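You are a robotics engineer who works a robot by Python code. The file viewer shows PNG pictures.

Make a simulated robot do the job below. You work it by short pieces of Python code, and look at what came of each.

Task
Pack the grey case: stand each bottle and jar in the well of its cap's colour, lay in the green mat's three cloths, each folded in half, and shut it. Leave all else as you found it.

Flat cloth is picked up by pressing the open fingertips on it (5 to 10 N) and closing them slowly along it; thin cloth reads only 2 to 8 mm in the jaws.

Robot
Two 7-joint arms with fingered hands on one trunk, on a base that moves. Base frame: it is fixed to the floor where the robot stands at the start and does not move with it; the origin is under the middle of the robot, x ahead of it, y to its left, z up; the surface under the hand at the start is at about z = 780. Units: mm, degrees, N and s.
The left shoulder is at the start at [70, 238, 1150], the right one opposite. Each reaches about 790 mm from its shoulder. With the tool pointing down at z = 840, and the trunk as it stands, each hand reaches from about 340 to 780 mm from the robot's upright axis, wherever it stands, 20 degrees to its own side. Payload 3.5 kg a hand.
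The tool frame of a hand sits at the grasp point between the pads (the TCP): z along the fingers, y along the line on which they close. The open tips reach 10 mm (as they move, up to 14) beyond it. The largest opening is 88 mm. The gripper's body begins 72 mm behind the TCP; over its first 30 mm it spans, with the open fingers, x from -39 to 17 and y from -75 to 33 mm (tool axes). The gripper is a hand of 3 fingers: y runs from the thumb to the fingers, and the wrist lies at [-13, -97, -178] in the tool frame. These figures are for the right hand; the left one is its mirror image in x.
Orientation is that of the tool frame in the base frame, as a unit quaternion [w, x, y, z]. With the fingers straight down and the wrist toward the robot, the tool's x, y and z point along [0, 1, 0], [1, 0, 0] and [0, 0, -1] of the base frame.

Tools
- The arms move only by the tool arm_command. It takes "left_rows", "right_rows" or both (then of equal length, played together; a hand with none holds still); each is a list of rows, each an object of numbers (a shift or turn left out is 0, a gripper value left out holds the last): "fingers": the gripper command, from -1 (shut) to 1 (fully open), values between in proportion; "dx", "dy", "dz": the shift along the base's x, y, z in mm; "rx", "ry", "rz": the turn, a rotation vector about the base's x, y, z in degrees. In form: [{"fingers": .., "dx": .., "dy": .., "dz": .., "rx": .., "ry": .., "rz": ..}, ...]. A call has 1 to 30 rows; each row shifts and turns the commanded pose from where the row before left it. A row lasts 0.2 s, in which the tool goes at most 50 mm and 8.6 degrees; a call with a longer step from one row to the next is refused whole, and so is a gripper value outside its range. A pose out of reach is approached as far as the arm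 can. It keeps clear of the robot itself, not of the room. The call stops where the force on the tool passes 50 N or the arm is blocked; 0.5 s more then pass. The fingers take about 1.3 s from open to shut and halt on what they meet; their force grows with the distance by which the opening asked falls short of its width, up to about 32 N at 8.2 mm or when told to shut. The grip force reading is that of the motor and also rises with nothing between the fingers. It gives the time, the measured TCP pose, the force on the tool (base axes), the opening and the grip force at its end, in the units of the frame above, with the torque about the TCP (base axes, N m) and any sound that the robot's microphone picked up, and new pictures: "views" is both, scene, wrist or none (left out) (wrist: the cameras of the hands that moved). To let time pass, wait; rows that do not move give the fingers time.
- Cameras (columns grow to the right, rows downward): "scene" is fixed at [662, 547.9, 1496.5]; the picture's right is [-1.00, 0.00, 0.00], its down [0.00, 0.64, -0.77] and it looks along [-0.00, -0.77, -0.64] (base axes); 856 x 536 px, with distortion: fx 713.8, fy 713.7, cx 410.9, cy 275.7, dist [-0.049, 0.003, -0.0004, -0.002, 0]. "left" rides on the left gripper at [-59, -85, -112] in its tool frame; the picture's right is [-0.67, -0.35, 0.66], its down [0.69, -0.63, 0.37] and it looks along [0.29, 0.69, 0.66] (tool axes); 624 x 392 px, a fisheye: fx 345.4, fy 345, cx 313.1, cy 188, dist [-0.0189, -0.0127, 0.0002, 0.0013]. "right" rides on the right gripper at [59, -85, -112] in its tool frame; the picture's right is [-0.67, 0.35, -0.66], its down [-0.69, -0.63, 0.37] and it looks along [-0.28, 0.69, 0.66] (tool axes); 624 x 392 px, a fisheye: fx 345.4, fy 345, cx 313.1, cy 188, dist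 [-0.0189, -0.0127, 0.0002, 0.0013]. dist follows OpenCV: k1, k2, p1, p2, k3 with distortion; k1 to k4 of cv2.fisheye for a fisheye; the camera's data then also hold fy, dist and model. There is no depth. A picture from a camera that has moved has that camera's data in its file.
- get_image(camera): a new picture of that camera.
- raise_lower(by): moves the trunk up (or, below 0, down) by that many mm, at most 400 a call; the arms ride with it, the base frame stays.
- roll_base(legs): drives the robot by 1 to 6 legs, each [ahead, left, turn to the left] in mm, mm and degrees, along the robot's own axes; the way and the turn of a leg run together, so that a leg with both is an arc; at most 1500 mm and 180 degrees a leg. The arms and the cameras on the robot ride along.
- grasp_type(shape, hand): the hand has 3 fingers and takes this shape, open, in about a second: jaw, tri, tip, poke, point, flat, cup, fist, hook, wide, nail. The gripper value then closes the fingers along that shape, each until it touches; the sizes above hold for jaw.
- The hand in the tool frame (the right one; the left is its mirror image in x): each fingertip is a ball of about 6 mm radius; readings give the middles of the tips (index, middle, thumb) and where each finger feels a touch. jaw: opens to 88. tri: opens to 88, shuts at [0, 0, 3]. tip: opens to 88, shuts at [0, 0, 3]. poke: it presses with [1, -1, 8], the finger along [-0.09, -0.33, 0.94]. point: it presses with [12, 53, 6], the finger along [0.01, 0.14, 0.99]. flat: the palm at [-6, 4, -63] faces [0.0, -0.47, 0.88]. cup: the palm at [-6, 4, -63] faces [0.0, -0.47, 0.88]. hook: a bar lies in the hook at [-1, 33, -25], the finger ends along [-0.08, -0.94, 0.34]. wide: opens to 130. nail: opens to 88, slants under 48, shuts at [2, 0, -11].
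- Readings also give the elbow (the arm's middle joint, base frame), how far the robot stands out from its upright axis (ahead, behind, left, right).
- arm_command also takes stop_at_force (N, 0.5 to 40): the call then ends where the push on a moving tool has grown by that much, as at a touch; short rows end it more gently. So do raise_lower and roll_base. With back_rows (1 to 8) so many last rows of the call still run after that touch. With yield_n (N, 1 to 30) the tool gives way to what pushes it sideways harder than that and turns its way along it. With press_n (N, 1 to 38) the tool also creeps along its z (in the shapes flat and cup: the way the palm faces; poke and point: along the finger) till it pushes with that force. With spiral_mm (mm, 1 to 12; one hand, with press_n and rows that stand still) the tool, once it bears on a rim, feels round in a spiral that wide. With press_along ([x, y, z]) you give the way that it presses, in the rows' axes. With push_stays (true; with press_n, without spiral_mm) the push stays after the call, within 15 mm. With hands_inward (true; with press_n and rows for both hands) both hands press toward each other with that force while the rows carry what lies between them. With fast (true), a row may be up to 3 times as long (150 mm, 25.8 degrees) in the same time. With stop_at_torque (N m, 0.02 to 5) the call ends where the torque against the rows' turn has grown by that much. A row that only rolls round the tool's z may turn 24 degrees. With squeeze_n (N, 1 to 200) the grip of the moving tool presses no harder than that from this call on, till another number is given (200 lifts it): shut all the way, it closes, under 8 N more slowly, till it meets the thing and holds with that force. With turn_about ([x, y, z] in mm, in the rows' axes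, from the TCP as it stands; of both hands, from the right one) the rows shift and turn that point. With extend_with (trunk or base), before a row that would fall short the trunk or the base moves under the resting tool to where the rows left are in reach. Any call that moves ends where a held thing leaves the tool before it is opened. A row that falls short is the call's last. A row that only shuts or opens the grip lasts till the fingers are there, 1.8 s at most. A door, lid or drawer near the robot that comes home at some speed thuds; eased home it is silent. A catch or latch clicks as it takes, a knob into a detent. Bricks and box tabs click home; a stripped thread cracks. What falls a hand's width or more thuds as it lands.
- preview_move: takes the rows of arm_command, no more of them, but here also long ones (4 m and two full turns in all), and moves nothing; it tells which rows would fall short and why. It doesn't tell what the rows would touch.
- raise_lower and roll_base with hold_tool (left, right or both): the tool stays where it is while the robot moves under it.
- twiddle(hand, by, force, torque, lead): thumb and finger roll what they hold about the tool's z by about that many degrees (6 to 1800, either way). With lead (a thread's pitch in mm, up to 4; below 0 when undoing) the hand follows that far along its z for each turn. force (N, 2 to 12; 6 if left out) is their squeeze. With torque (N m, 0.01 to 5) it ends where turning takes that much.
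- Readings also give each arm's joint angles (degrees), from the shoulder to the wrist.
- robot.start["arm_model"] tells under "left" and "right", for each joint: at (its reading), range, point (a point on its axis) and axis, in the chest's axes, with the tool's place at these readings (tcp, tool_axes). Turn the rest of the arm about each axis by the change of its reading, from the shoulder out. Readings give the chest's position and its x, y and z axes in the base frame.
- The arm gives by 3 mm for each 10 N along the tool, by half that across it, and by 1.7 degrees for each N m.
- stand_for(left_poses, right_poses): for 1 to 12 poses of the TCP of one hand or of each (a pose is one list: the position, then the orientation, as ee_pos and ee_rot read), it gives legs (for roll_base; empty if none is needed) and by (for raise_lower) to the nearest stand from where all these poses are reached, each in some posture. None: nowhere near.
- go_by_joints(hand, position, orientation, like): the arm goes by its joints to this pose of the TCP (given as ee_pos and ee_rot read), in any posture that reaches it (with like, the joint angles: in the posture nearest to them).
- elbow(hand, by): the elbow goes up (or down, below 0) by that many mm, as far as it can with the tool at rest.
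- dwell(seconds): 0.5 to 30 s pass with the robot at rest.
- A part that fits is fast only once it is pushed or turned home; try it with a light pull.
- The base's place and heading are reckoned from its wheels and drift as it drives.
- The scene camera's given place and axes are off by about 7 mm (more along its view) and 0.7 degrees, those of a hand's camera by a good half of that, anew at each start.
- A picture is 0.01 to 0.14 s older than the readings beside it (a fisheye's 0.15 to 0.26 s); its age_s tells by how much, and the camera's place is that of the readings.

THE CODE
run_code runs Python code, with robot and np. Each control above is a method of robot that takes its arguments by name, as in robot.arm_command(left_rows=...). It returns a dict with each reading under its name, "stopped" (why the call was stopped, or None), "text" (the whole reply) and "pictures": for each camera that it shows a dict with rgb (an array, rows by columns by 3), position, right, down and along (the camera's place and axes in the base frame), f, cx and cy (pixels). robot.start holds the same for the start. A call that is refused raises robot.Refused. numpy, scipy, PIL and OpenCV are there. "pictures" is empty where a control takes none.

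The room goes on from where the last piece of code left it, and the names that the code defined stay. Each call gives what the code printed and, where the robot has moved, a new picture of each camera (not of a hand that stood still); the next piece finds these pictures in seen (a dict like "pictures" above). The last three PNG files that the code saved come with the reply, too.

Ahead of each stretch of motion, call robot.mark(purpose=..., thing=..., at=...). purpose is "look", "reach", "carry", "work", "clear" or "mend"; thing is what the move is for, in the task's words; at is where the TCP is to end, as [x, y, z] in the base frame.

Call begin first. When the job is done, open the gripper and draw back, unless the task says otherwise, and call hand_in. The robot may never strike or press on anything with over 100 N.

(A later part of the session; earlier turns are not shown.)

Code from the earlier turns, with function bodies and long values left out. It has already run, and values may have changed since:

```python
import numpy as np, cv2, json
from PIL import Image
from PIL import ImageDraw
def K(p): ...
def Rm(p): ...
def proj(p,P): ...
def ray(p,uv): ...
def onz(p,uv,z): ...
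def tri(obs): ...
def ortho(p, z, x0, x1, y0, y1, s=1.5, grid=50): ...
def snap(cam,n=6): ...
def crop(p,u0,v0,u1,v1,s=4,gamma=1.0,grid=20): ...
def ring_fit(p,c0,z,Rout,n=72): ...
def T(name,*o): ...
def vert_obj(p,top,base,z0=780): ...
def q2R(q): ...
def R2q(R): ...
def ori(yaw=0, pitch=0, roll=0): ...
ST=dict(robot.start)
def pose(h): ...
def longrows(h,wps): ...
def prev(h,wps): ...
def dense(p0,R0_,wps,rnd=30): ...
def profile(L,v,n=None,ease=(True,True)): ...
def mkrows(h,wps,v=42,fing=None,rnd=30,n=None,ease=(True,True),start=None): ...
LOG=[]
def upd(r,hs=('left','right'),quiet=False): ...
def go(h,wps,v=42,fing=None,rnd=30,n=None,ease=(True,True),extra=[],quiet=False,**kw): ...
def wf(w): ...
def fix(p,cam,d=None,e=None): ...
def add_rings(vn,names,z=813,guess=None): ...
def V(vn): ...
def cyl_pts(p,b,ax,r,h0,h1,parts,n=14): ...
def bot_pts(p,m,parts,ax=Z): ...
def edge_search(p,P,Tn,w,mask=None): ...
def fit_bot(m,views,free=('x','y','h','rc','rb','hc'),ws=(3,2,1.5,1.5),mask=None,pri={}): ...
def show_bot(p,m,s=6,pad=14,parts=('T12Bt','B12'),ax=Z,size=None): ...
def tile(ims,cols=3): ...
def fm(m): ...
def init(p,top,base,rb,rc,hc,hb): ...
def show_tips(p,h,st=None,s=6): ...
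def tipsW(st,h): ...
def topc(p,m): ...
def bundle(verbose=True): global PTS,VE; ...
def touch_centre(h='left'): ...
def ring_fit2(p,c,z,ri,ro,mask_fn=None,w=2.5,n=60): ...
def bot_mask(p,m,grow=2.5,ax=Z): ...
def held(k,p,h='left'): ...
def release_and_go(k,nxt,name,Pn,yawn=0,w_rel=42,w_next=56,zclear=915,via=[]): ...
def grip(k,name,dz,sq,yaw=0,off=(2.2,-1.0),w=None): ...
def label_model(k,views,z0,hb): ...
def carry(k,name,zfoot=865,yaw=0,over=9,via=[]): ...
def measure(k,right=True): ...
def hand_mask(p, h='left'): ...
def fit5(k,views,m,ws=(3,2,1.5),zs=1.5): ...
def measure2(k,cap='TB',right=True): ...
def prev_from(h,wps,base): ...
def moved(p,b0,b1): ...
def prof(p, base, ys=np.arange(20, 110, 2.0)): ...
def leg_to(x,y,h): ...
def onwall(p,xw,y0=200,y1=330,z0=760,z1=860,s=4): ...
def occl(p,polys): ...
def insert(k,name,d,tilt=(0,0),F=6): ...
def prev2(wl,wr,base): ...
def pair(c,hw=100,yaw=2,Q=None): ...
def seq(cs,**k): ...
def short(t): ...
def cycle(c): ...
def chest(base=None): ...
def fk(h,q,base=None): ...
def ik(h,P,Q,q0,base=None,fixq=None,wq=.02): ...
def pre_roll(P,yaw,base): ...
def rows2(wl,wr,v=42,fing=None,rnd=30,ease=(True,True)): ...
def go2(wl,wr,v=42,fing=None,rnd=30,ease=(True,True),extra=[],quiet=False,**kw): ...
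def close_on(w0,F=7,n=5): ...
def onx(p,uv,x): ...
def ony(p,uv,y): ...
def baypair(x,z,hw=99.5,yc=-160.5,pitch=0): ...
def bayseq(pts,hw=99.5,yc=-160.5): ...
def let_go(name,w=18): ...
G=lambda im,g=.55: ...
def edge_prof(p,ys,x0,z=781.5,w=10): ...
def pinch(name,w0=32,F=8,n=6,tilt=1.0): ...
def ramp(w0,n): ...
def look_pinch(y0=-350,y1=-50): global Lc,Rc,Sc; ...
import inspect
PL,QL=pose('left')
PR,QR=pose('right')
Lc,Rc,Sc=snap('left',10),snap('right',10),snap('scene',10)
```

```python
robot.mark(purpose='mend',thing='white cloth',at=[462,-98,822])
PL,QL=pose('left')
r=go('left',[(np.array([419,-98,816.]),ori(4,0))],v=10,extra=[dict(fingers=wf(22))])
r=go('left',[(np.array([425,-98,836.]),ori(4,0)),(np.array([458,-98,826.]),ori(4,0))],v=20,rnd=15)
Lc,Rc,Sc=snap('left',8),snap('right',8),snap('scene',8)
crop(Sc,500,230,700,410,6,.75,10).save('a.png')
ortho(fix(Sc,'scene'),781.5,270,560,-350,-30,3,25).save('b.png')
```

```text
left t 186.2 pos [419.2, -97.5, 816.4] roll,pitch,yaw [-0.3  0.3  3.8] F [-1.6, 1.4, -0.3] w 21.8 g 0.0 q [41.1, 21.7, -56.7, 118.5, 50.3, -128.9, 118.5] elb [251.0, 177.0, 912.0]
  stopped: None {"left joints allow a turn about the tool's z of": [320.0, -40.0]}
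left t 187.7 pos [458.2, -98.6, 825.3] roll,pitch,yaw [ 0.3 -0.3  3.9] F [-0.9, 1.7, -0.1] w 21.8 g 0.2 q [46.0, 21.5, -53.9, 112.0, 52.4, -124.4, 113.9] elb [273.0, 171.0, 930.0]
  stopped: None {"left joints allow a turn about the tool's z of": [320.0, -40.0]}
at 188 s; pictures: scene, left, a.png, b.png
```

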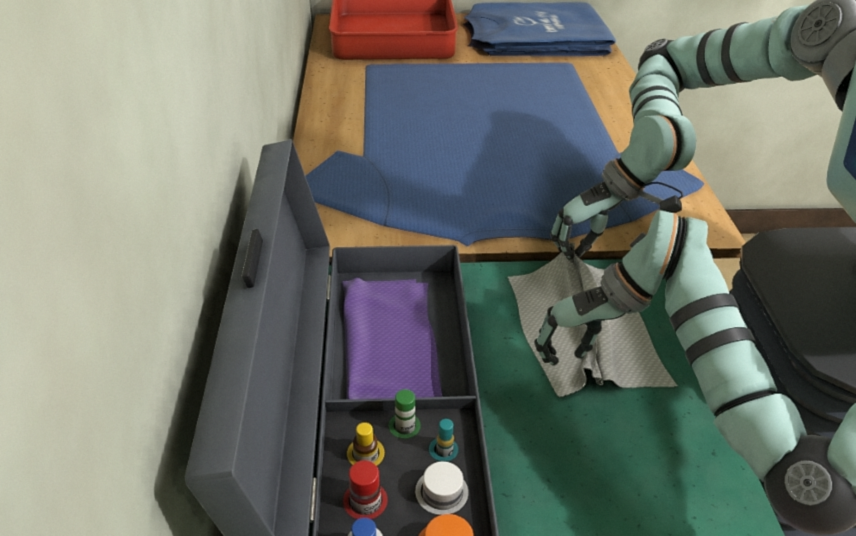

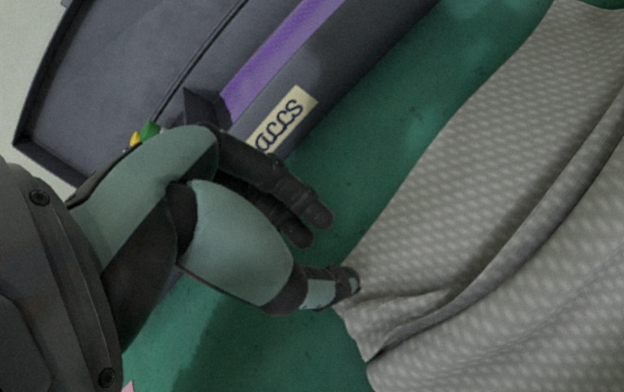

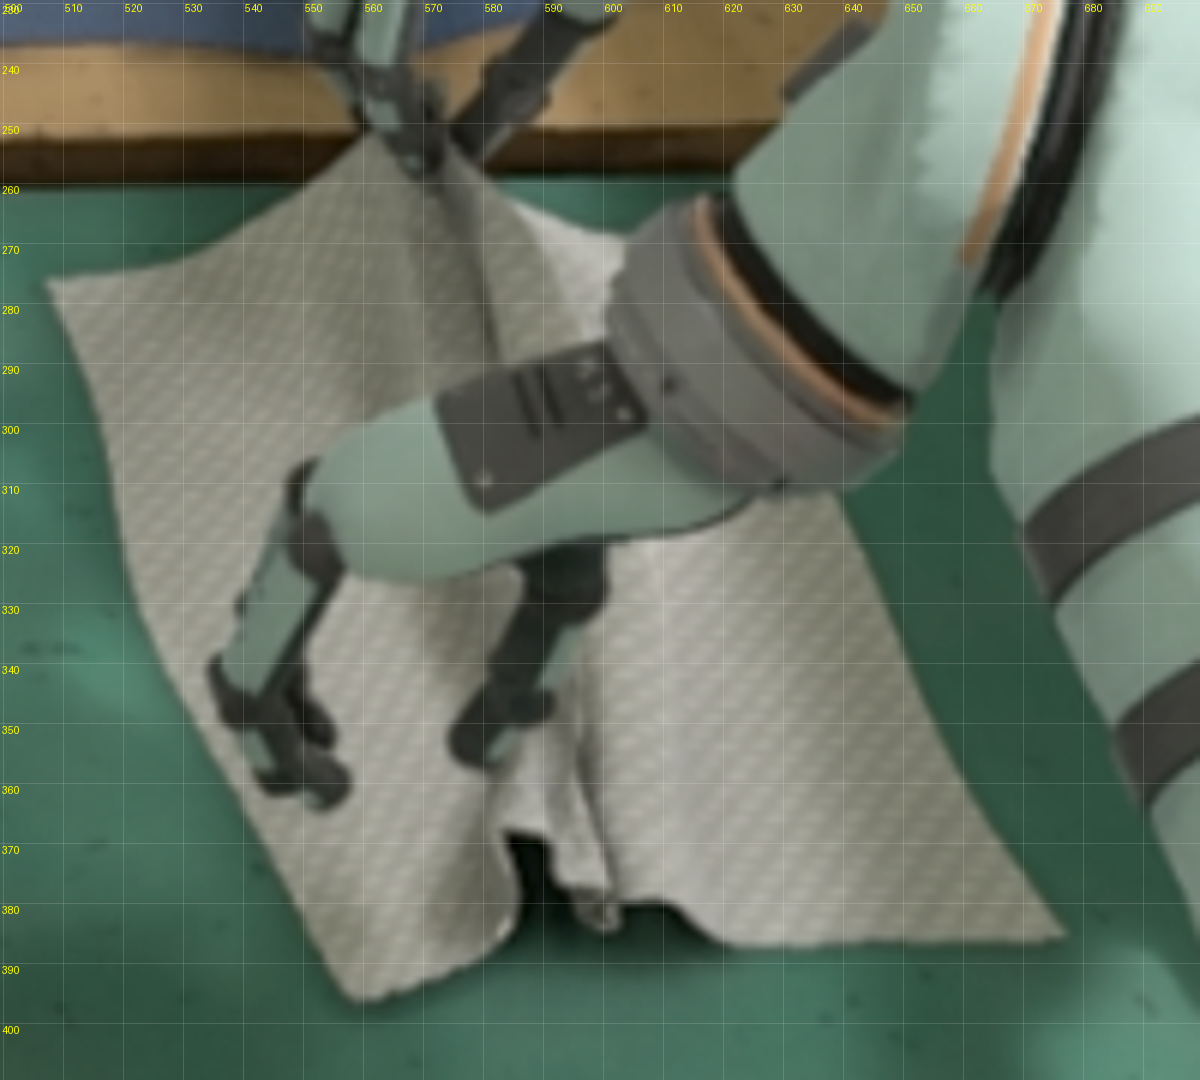

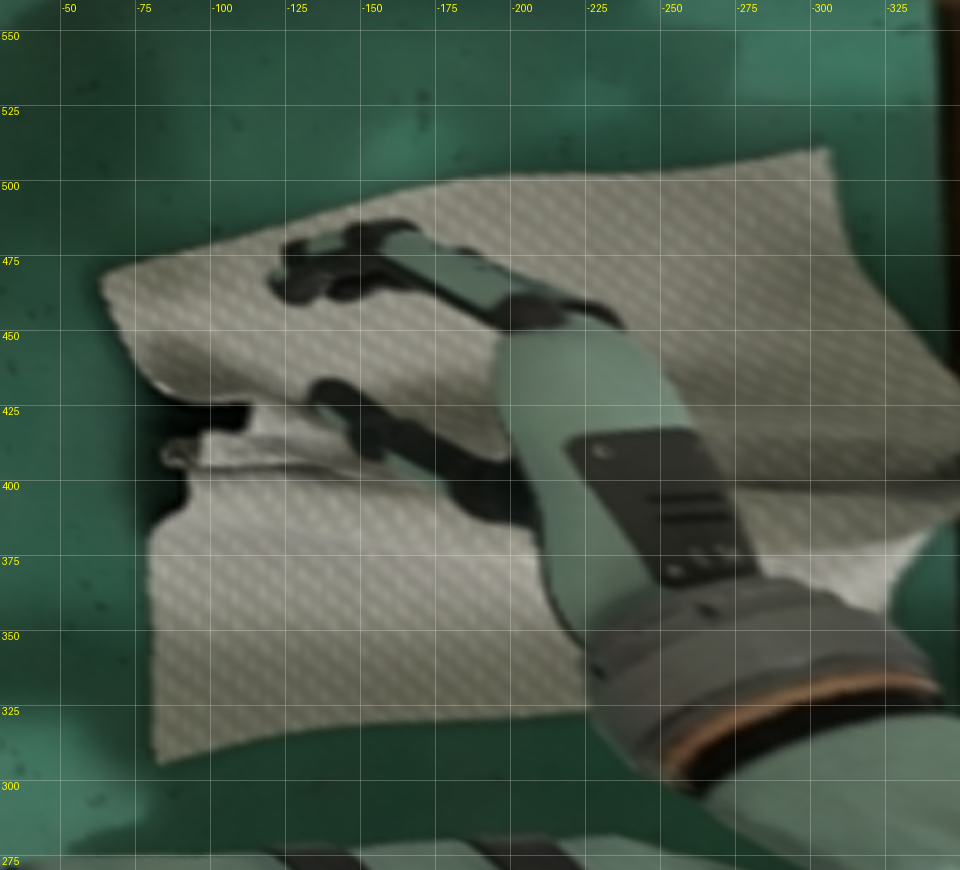

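```python
robot.mark(purpose='mend',thing='white cloth',at=[507,-95,790])
r=go('left',[(np.array([459,-97,793.]),ori(4,0))],v=12,fing=wf(7))
rows=[dict(dz=0.)]*3+[dict(dx=4.,dy=.3)]*12
r=upd(robot.arm_command(left_rows=rows,press_n=7,press_along=[0,0,-1]),('left',))
Lc,Rc,Sc=snap('left',8),snap('right',8),snap('scene',8)
crop(Sc,500,230,700,410,6,.75,10).save('a.png')
ortho(fix(Sc,'scene'),781.5,270,560,-350,-30,3,25).save('b.png')
```

```text
left t 189.1 pos [458.9, -96.4, 793.1] roll,pitch,yaw [-0.1  0.2  3.8] F [0.7, 0.5, 0.4] w 5.9 g 0.1 q [45.3, 23.4, -58.3, 109.1, 46.3, -115.3, 112.4] elb [269.0, 180.0, 929.0]
  stopped: None {"left joints allow a turn about the tool's z of": [310.0, -50.0]}
left t 192.6 pos [504.8, -94.4, 790.3] roll,pitch,yaw [-0.3 -0.2  4. ] F [-4.7, -0.2, 11.5] w 8.1 g 0.1 q [49.9, 23.1, -56.7, 99.3, 46.0, -105.7, 105.5] elb [289.0, 174.0, 945.0]
  stopped: None {'left_touch': [None, None, [-4.0, -14.6, 10.3]], "left joints allow a turn about the tool's z of": [170.0, -60.0]}
at 193 s; pictures: scene, left, a.png, b.png
```

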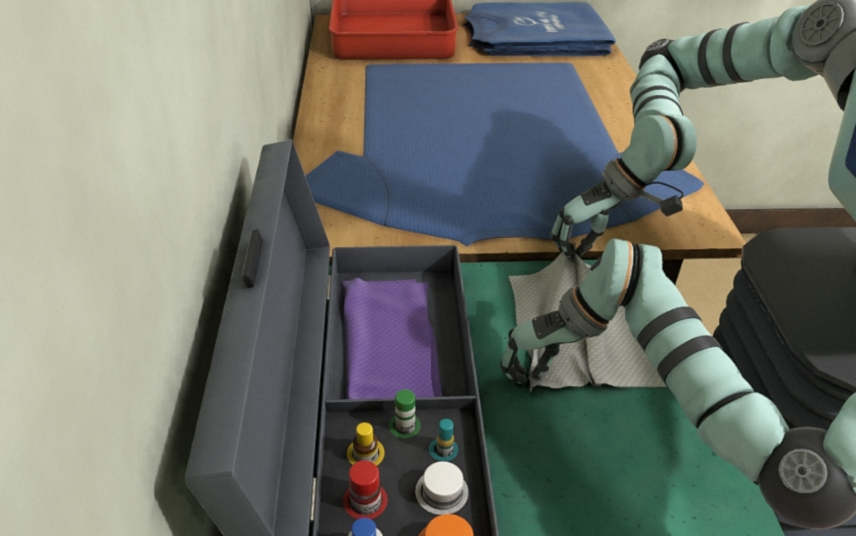

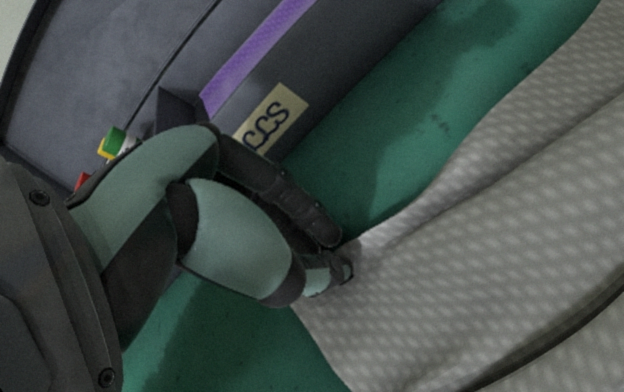

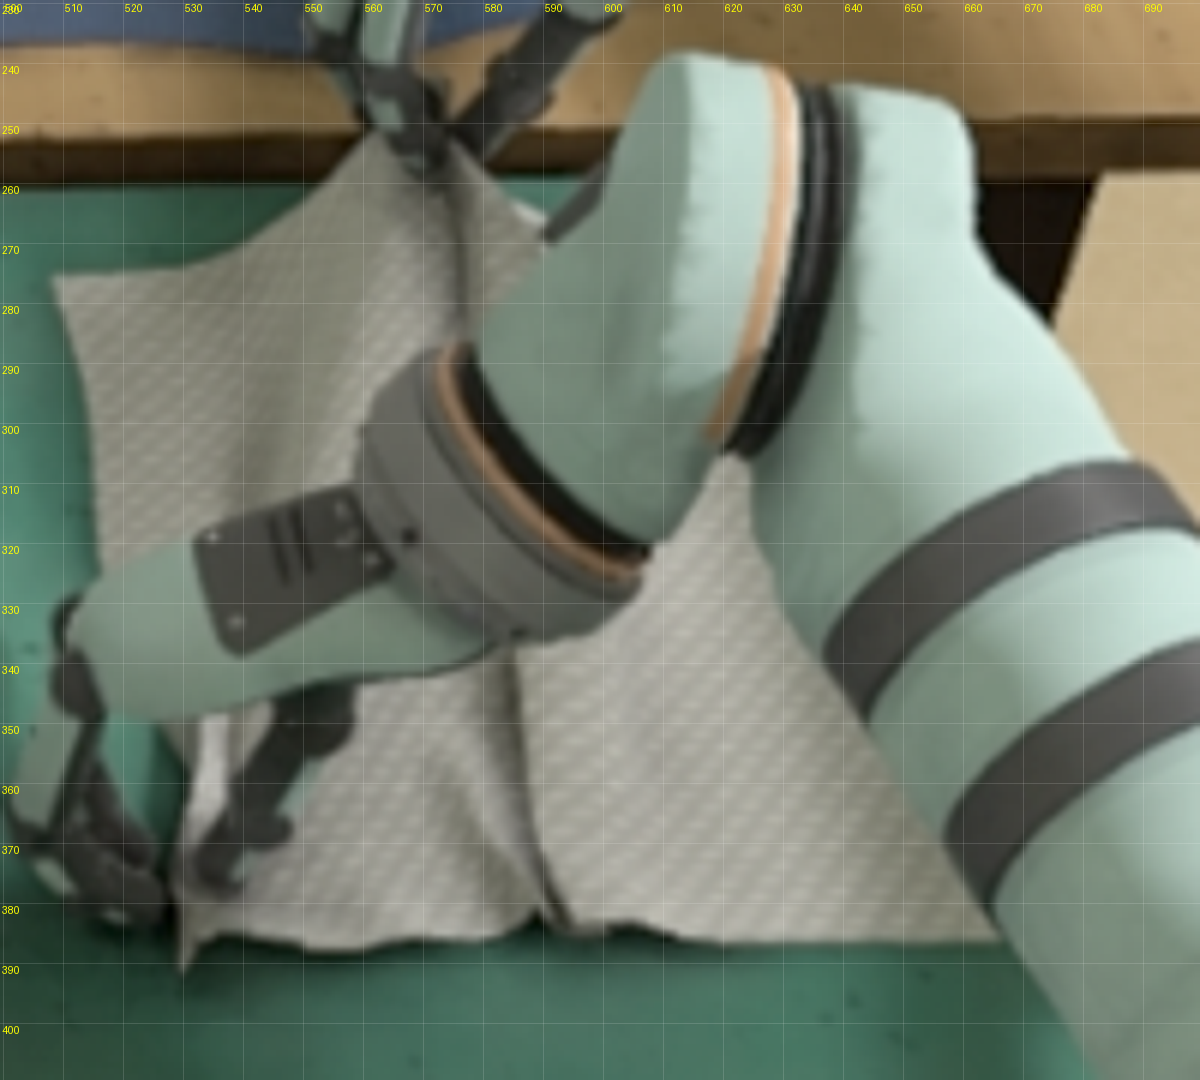

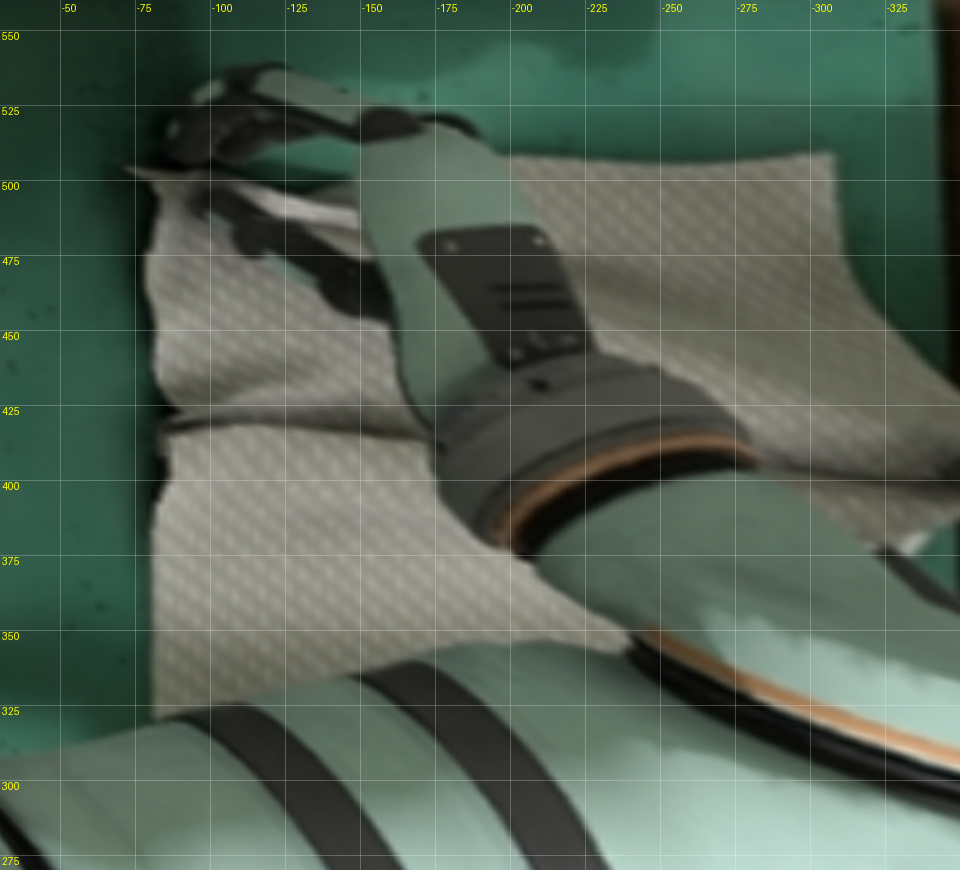

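```python
robot.mark(purpose='reach',thing='white cloth',at=[415,-101,825])
r=go('left',[(np.array([505,-95,815.]),ori(4,0)),(np.array([480,-97,832.]),ori(4,0)),(np.array([415,-101,828.]),ori(4,0))],v=25,rnd=15,fing=[wf(7),wf(30),wf(48)])
Lc,Rc,Sc=snap('left',8),snap('right',8),snap('scene',8)
crop(Sc,490,230,690,410,6,.75,10).save('a.png')
ortho(fix(Sc,'scene'),781.5,270,560,-350,-30,3,25).save('b.png')
crop(Lc,240,60,560,392,4,.75,20).save('c.png')
```

```text
left t 194.4 pos [417.0, -100.1, 823.7] roll,pitch,yaw [0.2 0.3 4.1] F [0.6, 0.5, -0.9] w 46.6 g 0.0 q [40.5, 19.9, -55.4, 119.0, 51.5, -132.7, 119.2] elb [248.0, 168.0, 908.0]
  stopped: None {"left joints allow a turn about the tool's z of": [330.0, -30.0]}
at 194 s; pictures: scene, left, a.png, b.png, c.png
```

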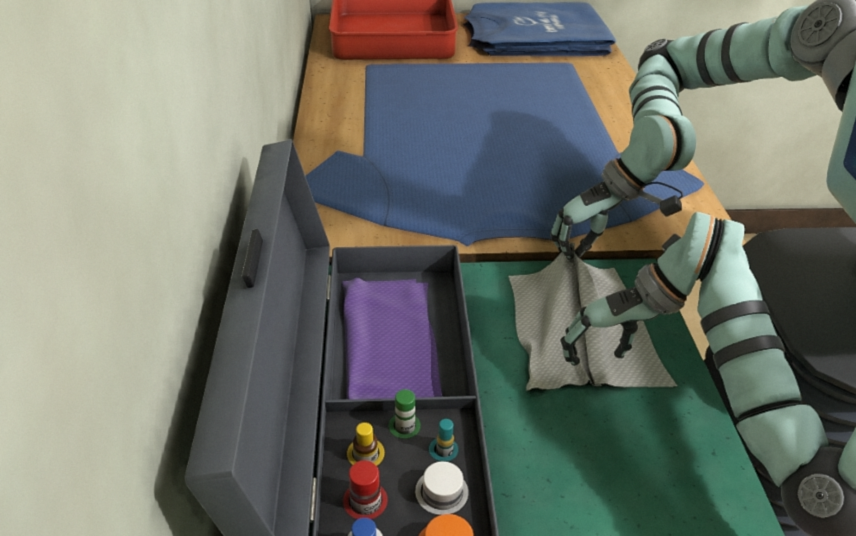

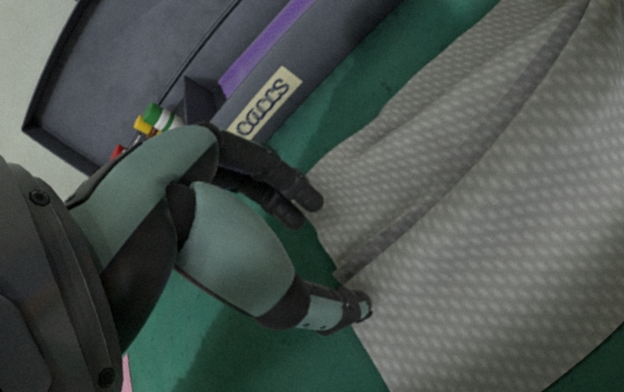

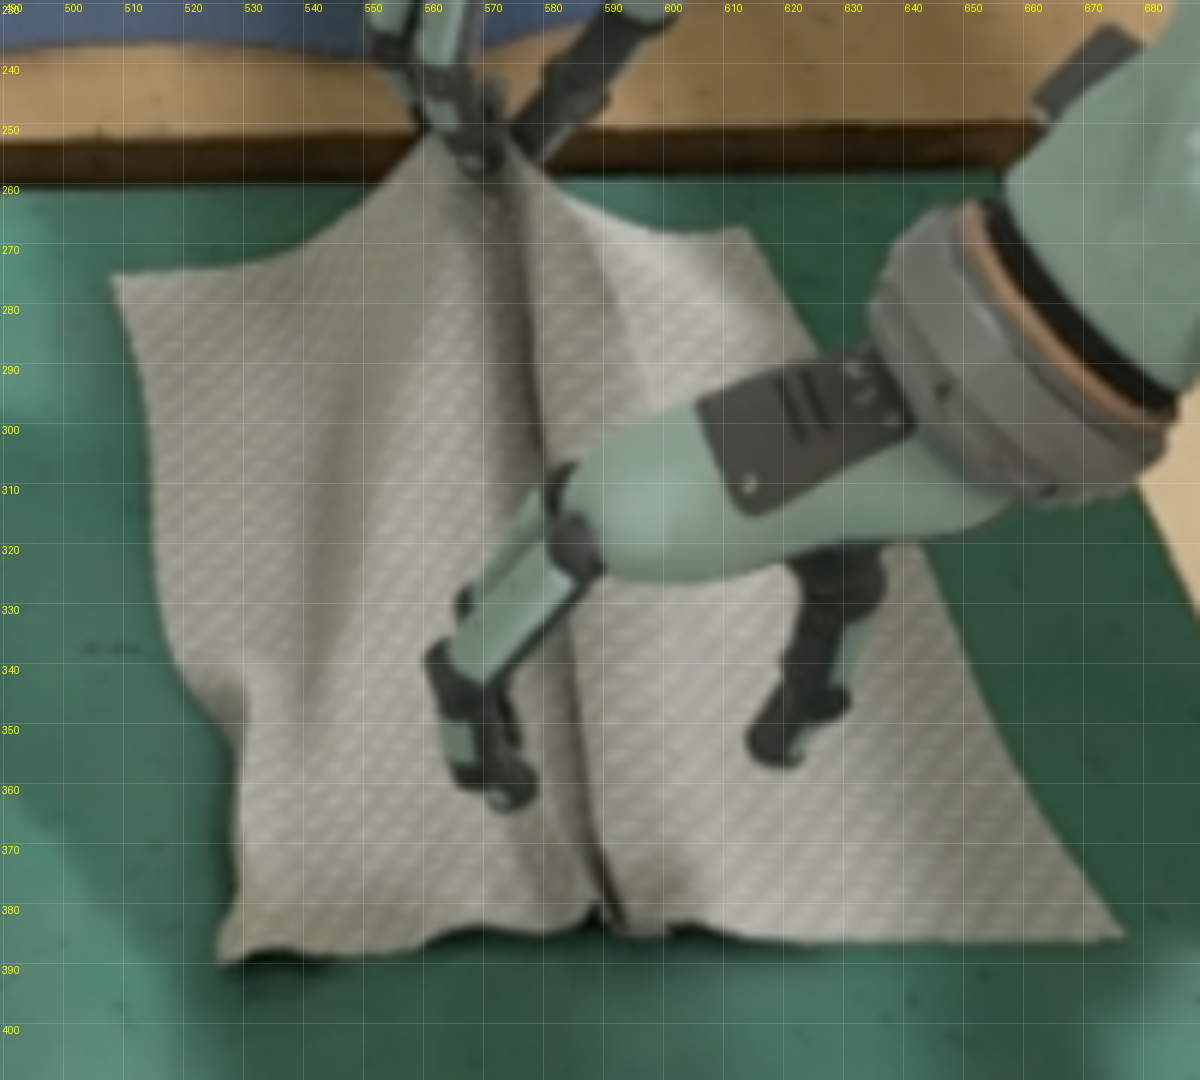

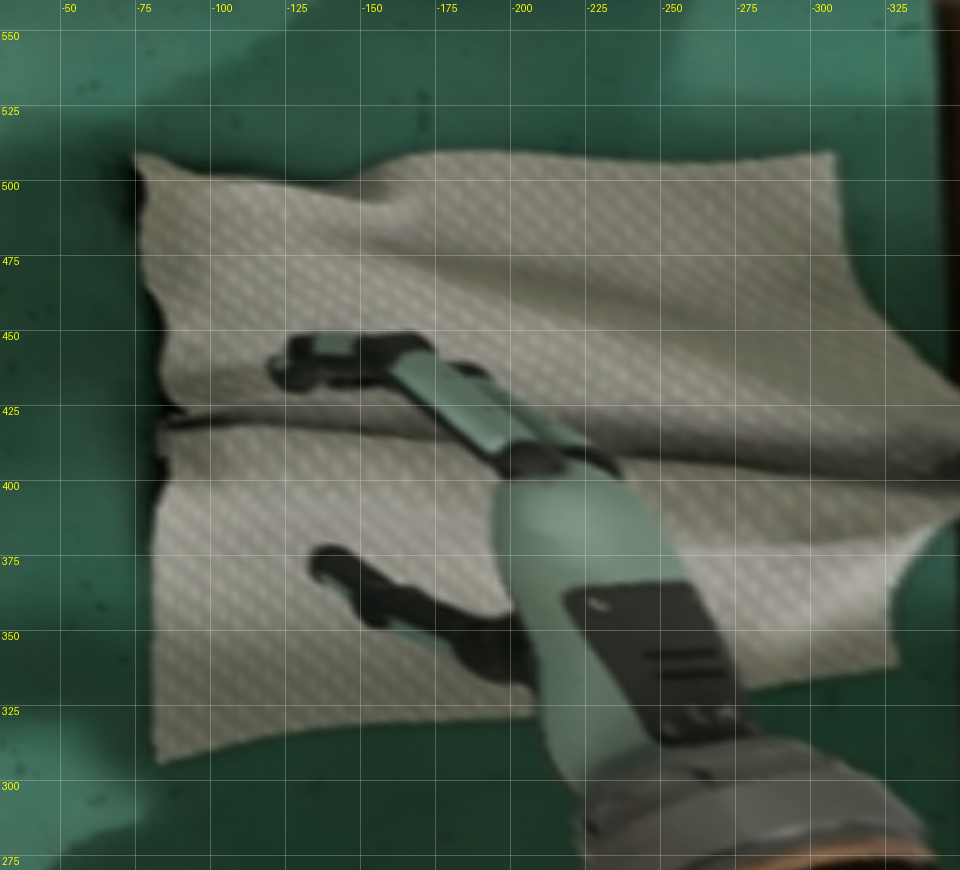

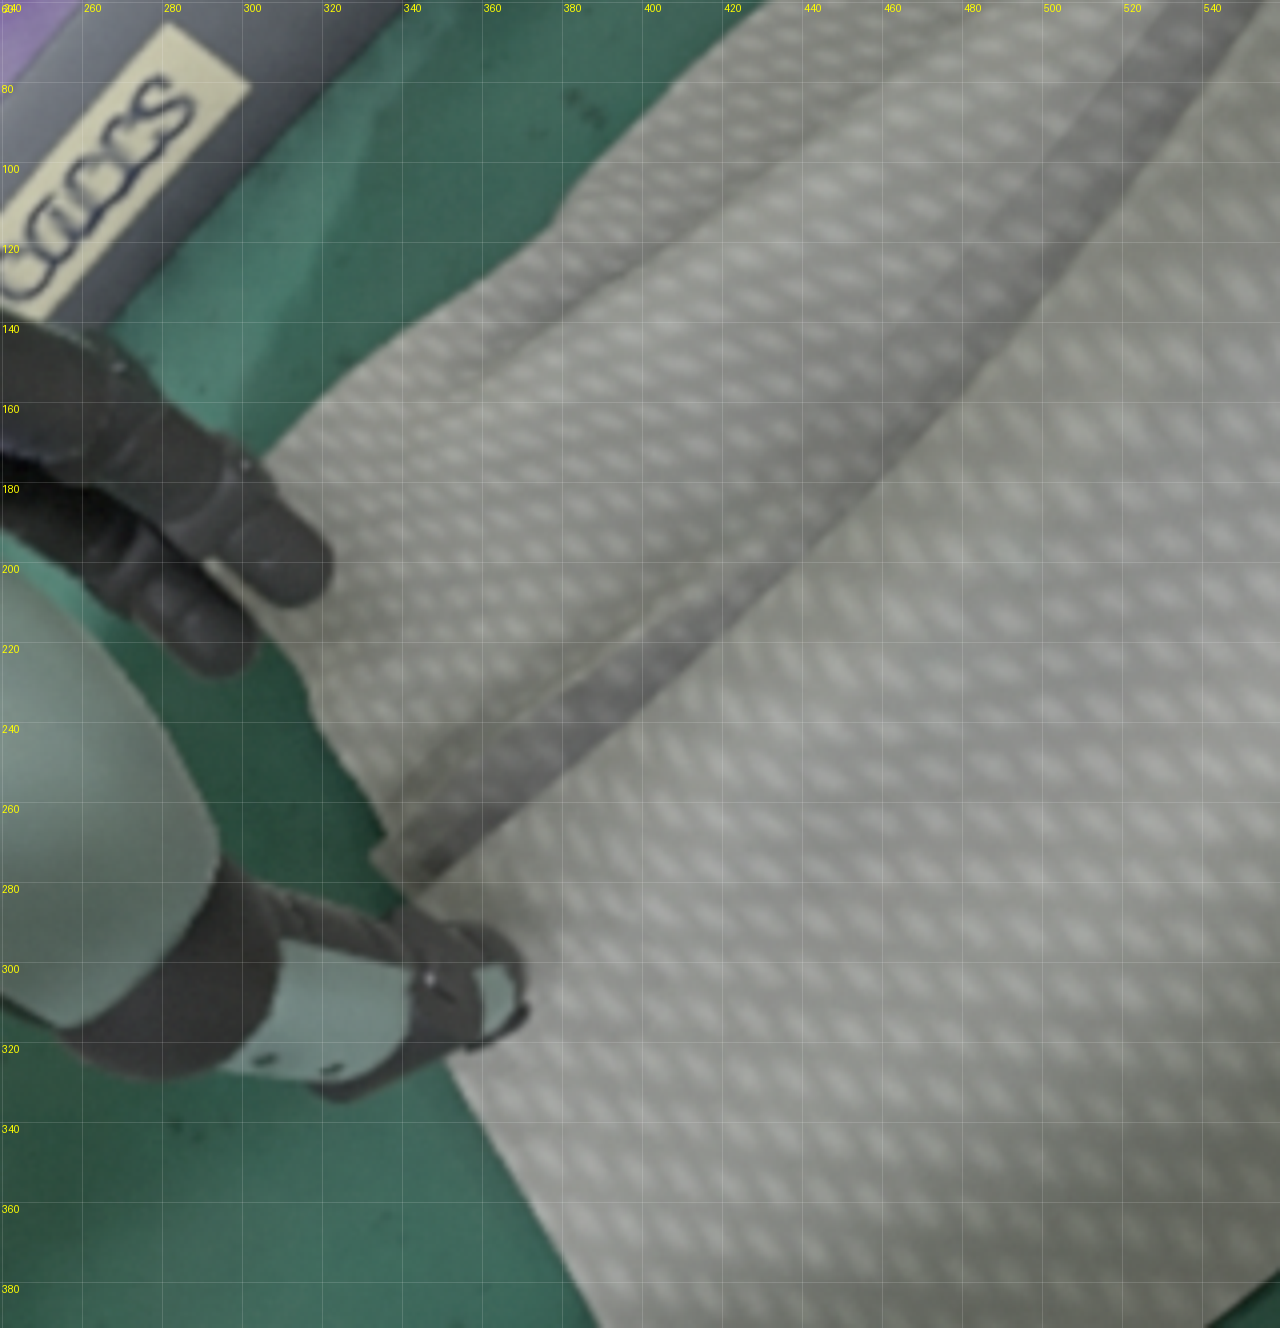

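```python
Lc,Rc,Sc=snap('left',16),snap('right',16),snap('scene',24)
def enh(im,sig=18,g=3.):
    a=np.array(im).astype(np.float32).mean(2); b=cv2.GaussianBlur(a,(0,0),sig); return Image.fromarray(np.clip(128+(a-b)/(b+10)*128*g*2,0,255).astype(np.uint8)).convert('RGB')
o1=ortho(fix(Sc,'scene'),783,295,525,-190,-60,5,0);o2=ortho(fix(Lc,'left'),783,295,525,-190,-60,5,0)
def gr(im):
    dr=ImageDraw.Draw(im,'RGBA')
    for x in range(300,525,10): dr.line([(0,(525-x)*5),(25,(525-x)*5)],fill=(255,255,0)); dr.text((27,(525-x)*5-5),str(x),fill=(255,255,0))
    for y in range(-180,-60,20): dr.text(((-60-y)*5,2),'|'+str(y),fill=(255,255,0))
    return im
tile([gr(enh(o1)),gr(enh(o2))]).save('a.png')
tile([gr(o1),gr(o2)]).save('b.png')
crop(Sc,515,355,625,400,13,.75,10).save('c.png')
```

```text
at 194 s; pictures: a.png, b.png, c.png
```

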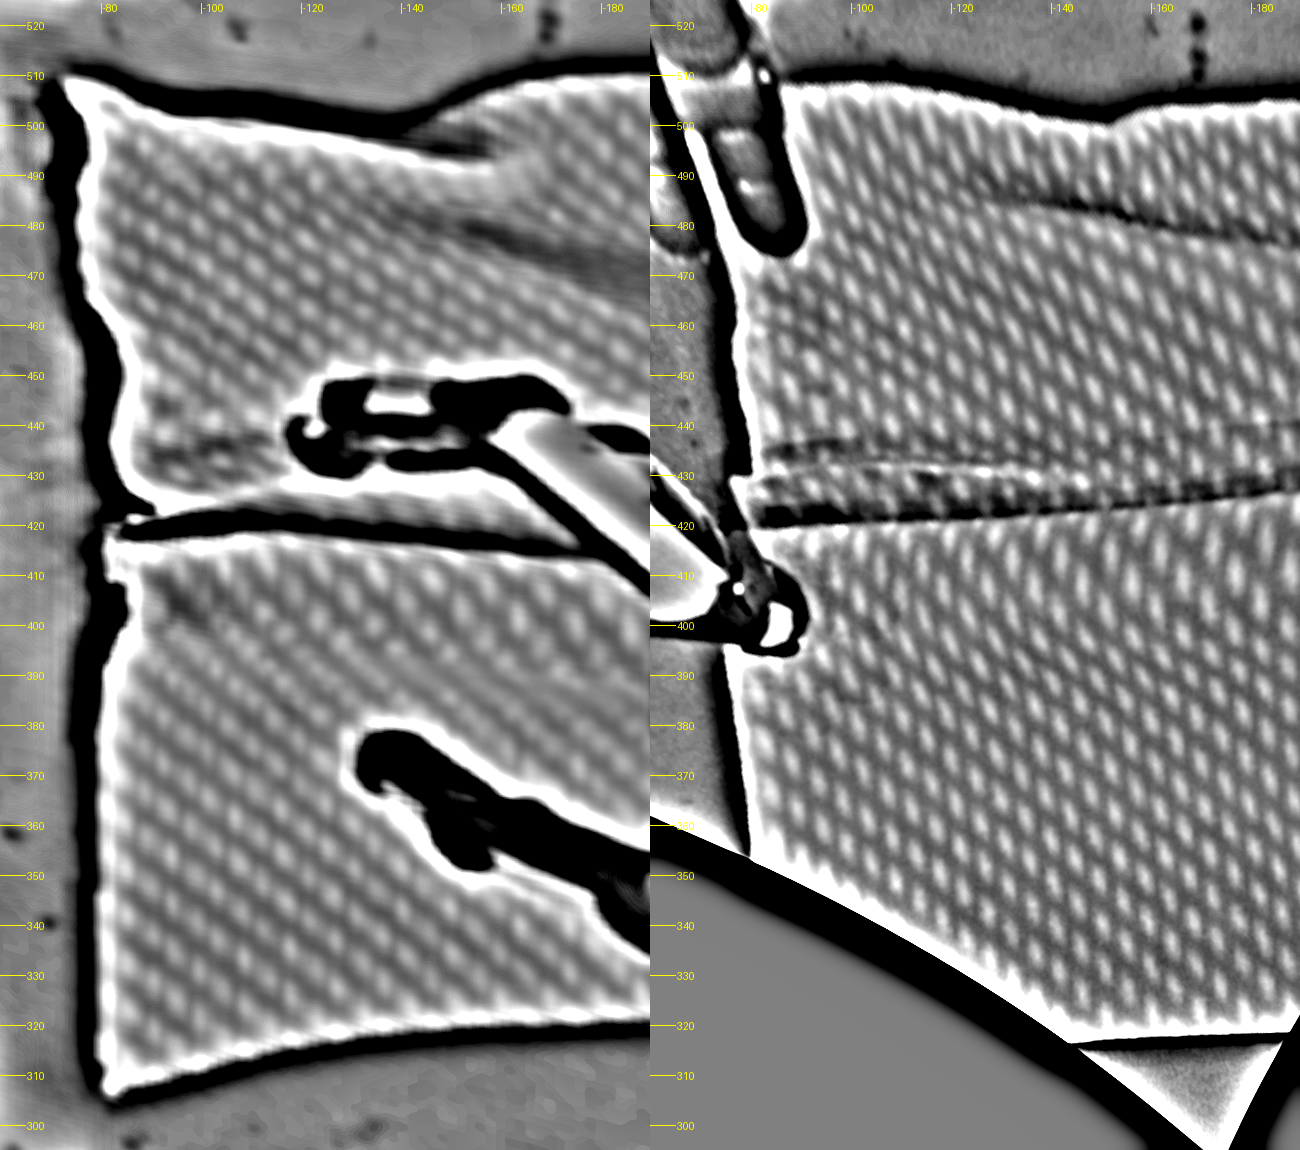

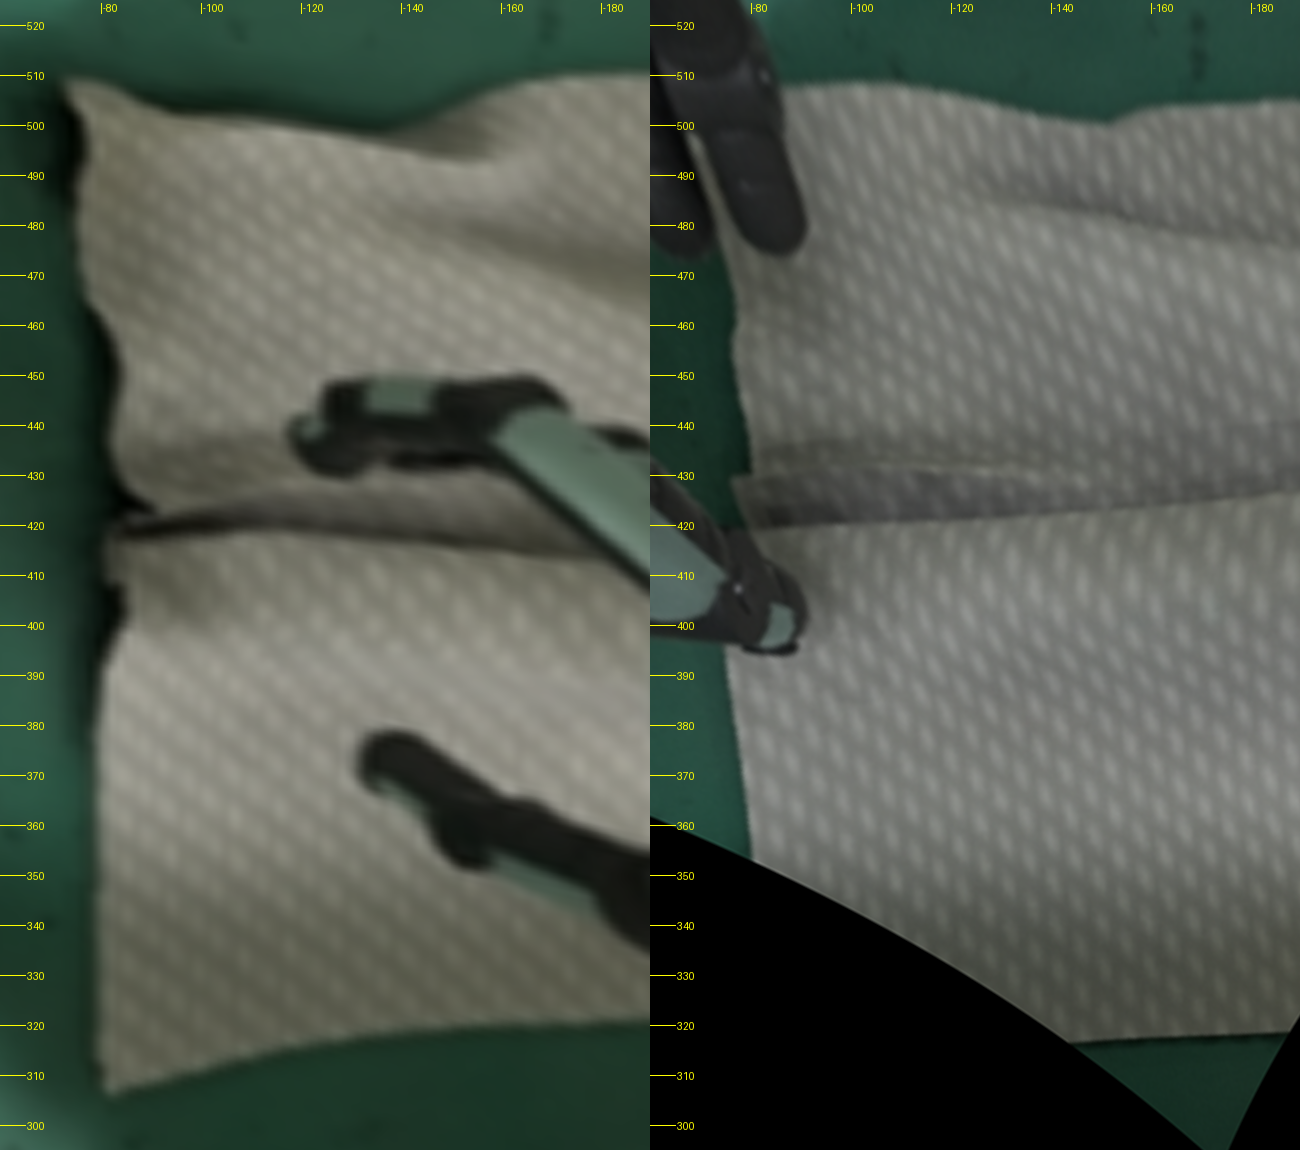

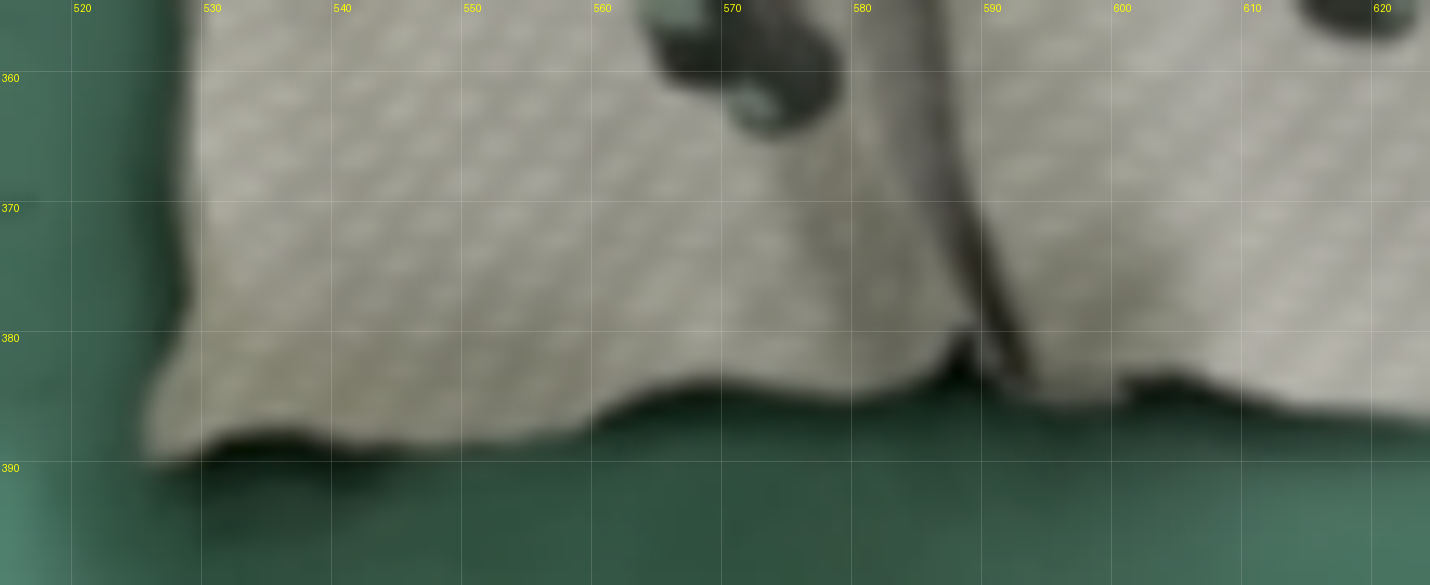

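```python
seenw=set()
for L in LOG:
    if 'left_fingertips' in L and L.get('left_shape')=='jaw' and L['t']>100:
        print(L['t'],L['left_width'],L['left_gripper_force'],L['left_fingertips'],L['left_ee_pos'],L['left_force'],L.get('left_touch'),str(L['stopped'])[:50])
```

```text
101.8 23.7 10.8 [[-5.0, 16.0, 2.7], [10.5, 16.8, 2.8], [-1.0, -19.5, 1.7]] [711.3, 109.7, 857.2] [0.8, -0.7, 0.5] [[-4.3, 13.5, 3.0], [7.9, 13.4, 3.1], [0.2, -15.3, 1.0]] stopped in row 11 (left hand): the force on the to
103.2 40.3 0.1 [[-6.5, 25.6, 3.8], [9.2, 27.6, 4.8], [0.3, -27.8, 3.1]] [711.4, 109.9, 856.7] [0.8, -0.5, -0.3] None None
105.6 50.7 0.0 [[-5.2, 30.8, 3.2], [9.2, 31.1, 3.7], [0.1, -31.6, 3.4]] [497.3, 254.9, 914.8] [0.4, -0.3, -0.6] None None
107.7 50.7 0.1 [[-5.2, 30.8, 3.2], [9.2, 31.1, 3.7], [0.1, -31.6, 3.4]] [412.3, 187.6, 914.9] [0.4, -0.9, -1.2] None None
112.9 50.7 0.1 [[-5.2, 30.8, 3.2], [9.2, 31.1, 3.7], [0.1, -31.6, 3.4]] [412.0, 189.3, 914.4] [0.7, -0.6, 0.0] None None
115.0 48.5 0.0 [[-4.9, 30.3, 3.2], [8.5, 30.2, 3.2], [0.4, -30.6, 4.0]] [390.3, 184.7, 797.0] [0.7, -1.3, -0.6] None None
117.5 35.5 0.0 [[-5.4, 26.2, 3.0], [9.1, 23.7, 2.7], [0.7, -24.8, 2.1]] [391.6, 184.5, 790.4] [-1.3, -1.9, 2.1] None stopped in row 8 (left hand): the held thing left 
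121.2 3.7 32.4 [[-6.1, 5.1, 1.9], [6.7, 4.1, 1.4], [-0.4, -2.7, -0.3]] [391.8, 184.6, 789.1] [1.4, -0.1, 8.9] None None
123.6 0.7 31.9 [[-6.2, 7.3, 3.9], [5.8, 3.2, 1.4], [-2.6, -0.9, 0.0]] [393.4, 184.3, 931.8] [0.4, -1.1, 0.0] None None
129.6 0.0 31.7 [[-5.9, 7.5, 3.7], [10.0, -0.9, -0.1], [-2.5, 0.1, 0.0]] [614.4, -63.7, 972.2] [0.7, -1.4, -1.4] None None
132.6 0.0 32.2 [[-5.9, 7.5, 3.7], [10.0, -0.9, -0.1], [-2.5, 0.1, 0.0]] [664.1, -61.6, 867.9] [0.8, -1.2, 0.2] None None
135.2 0.0 32.5 [[-5.9, 7.5, 3.7], [10.0, -0.9, -0.1], [-2.5, 0.1, 0.0]] [731.0, -59.6, 817.9] [0.2, -1.7, -0.6] None None
137.3 18.9 0.1 [[-5.4, 14.7, 3.5], [9.2, 13.2, 2.6], [0.1, -15.3, 3.0]] [729.1, -59.4, 818.4] [-9.3, -0.7, 0.7] [None, [10.1, 38.3, -15.2], None] None
139.5 47.4 0.0 [[-4.8, 29.3, 2.6], [8.3, 30.1, 3.0], [-0.4, -30.2, 2.0]] [697.9, -61.1, 894.3] [0.6, -0.8, -1.7] None None
141.1 5.5 0.0 [[-4.3, 4.4, 2.4], [8.5, 3.8, 1.1], [0.5, -2.2, -0.1]] [623.4, -61.8, 847.9] [0.7, -1.6, -0.4] None None
144.2 4.8 0.0 [[-4.9, 9.6, 2.9], [9.1, 7.9, 2.7], [-0.5, -8.9, 2.1]] [621.2, -61.3, 801.2] [-0.7, 0.9, 0.7] None None
147.3 5.5 0.1 [[-4.9, 9.6, 2.9], [9.1, 7.9, 2.7], [-0.5, -8.9, 2.1]] [621.3, -60.9, 798.1] [1.9, 2.5, 3.8] None None
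149.3 29.6 0.1 [[-5.4, 21.1, 2.8], [8.5, 19.7, 2.7], [-0.4, -20.6, 1.8]] [611.8, -71.1, 892.4] [0.4, 1.4, -1.8] None None
151.5 31.4 0.1 [[-5.1, 22.2, 3.4], [9.5, 21.9, 3.1], [0.3, -20.9, 2.3]] [402.0, -96.4, 796.6] [-0.5, 0.7, -0.3] None None
153.9 24.1 0.0 [[-5.2, 18.5, 4.1], [8.9, 19.7, 2.5], [-0.9, -17.0, 1.6]] [402.4, -96.2, 790.5] [-0.2, 0.5, 5.2] None stopped in row 7 (left hand): the held thing left 
155.6 8.9 29.6 [[-5.1, 5.9, 1.3], [9.4, 5.7, 0.6], [1.4, 0.9, -2.8]] [402.4, -97.2, 788.2] [-1.0, -1.3, 1.5] None stopped in row 4 (left hand): the held thing left 
157.6 10.4 0.0 [[-4.8, 11.4, 2.7], [8.6, 11.5, 2.9], [-0.1, -11.4, 3.4]] [403.5, -95.7, 813.0] [-0.5, 1.0, 1.3] None None
159.5 46.6 0.0 [[-5.3, 30.5, 2.6], [9.0, 29.6, 4.6], [-0.1, -29.5, 2.6]] [402.1, -98.4, 803.1] [-0.2, 0.4, 1.3] None None
163.4 46.6 0.1 [[-5.3, 30.5, 2.6], [9.0, 29.6, 4.6], [-0.1, -29.5, 2.6]] [401.6, -98.1, 803.3] [-0.8, 0.5, 0.2] None None
166.1 46.6 0.0 [[-5.3, 30.5, 2.6], [9.0, 29.6, 4.6], [-0.1, -29.5, 2.6]] [402.0, -98.3, 803.2] [0.3, 1.1, 0.1] None None
169.6 46.6 0.1 [[-5.3, 30.5, 2.6], [9.0, 29.6, 4.6], [-0.1, -29.5, 2.6]] [401.5, -98.0, 803.4] [1.1, 0.6, -0.9] None None
171.9 46.6 0.0 [[-5.3, 30.5, 2.6], [9.0, 29.6, 4.6], [-0.1, -29.5, 2.6]] [394.8, -98.4, 796.0] [-1.0, 0.6, -1.1] None None
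174.4 28.9 5.7 [[-5.5, 18.2, 3.2], [9.6, 25.4, 3.1], [0.7, -15.0, 3.1]] [396.6, -98.7, 790.8] [0.1, 0.5, 1.4] None stopped in row 9 (left hand): the held thing left 
176.3 51.1 0.1 [[-4.2, 32.0, 3.6], [8.8, 32.2, 3.2], [-0.2, -31.9, 2.1]] [399.6, -98.3, 798.5] [-0.8, 0.9, 0.3] None None
179.8 50.3 0.0 [[-4.2, 32.0, 3.6], [8.8, 32.2, 3.2], [-0.1, -31.2, 2.3]] [420.3, -98.5, 793.6] [-6.5, 1.5, 7.2] None None
181.9 22.9 12.2 [[-4.1, 10.9, 0.9], [8.7, 16.0, 2.1], [-0.9, -6.7, -0.6]] [417.0, -97.8, 789.2] [0.4, 2.0, 3.0] None None
183.0 8.1 29.9 [[-4.7, 8.9, 2.2], [9.1, 5.1, 0.4], [-2.2, -3.9, -0.4]] [416.6, -98.1, 790.5] [-0.1, 1.2, 6.8] None None
184.6 0.0 29.9 [[-5.6, 4.5, 3.0], [10.4, 2.1, 1.0], [0.3, -1.1, 0.8]] [416.7, -97.9, 833.2] [0.6, 0.0, -0.7] None None
186.2 21.8 0.0 [[-5.1, 16.8, 4.4], [8.1, 17.2, 2.9], [-0.1, -18.9, 3.1]] [419.2, -97.5, 816.4] [-1.6, 1.4, -0.3] None None
187.7 21.8 0.2 [[-5.1, 16.8, 4.4], [8.1, 17.2, 2.9], [-0.1, -18.9, 3.1]] [458.2, -98.6, 825.3] [-0.9, 1.7, -0.1] None None
189.1 5.9 0.1 [[-5.2, 9.4, 2.5], [8.6, 7.4, 3.3], [0.2, -7.4, 1.5]] [458.9, -96.4, 793.1] [0.7, 0.5, 0.4] None None
192.6 8.1 0.1 [[-4.5, 8.5, 3.7], [9.3, 8.9, 2.7], [-0.8, -11.9, 2.9]] [504.8, -94.4, 790.3] [-4.7, -0.2, 11.5] [None, None, [-4.0, -14.6, 10.3]] None
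194.4 46.6 0.0 [[-5.2, 29.8, 3.6], [8.6, 29.7, 3.2], [0.4, -30.5, 1.5]] [417.0, -100.1, 823.7] [0.6, 0.5, -0.9] None None
at 194 s; pictures: none, as the robot has not moved
```

```python
robot.mark(purpose='reach',thing='white cloth',at=[407,-108,792])
r=go('left',[(np.array([419,-107,794.5]),ori(2,5))],v=12,fing=wf(34))
rows=[dict(dz=0.)]*3+[dict(dx=-3.)]*4
r=upd(robot.arm_command(left_rows=rows,press_n=6,press_along=[0,0,-1]),('left',))
print(tipsW(ST,'left'))
Lc,Rc,Sc=snap('left',12),snap('right',8),snap('scene',12)
crop(Sc,515,335,685,400,9,.75,10).save('a.png')
crop(Lc,240,130,500,340,5,.75,20).save('b.png')
```

```text
left t 195.5 pos [419.0, -106.3, 795.1] roll,pitch,yaw [-0.   5.1  2. ] F [0.2, 0.6, 0.7] w 34.4 g 0.0 q [42.1, 23.1, -64.0, 116.5, 40.1, -120.7, 118.3] elb [253.0, 181.0, 916.1]
  stopped: None {"left joints allow a turn about the tool's z of": [90.0, -40.0]}
left t 197.4 pos [408.6, -107.1, 791.7] roll,pitch,yaw [-0.1  5.   2.1] F [3.5, 1.5, 4.5] w 32.9 g 0.1 q [40.5, 22.6, -64.5, 117.5, 39.0, -121.8, 119.0] elb [245.0, 181.0, 910.0]
  stopped: None {"left joints allow a turn about the tool's z of": [90.0, -40.0]}
[[ 432.35281705 -110.93358835  789.36605854]
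 [ 430.78950649  -96.48078812  789.65350524]
 [ 389.37363191 -107.61309176  787.79955041]]
at 197 s; pictures: scene, left, a.png, b.png
```

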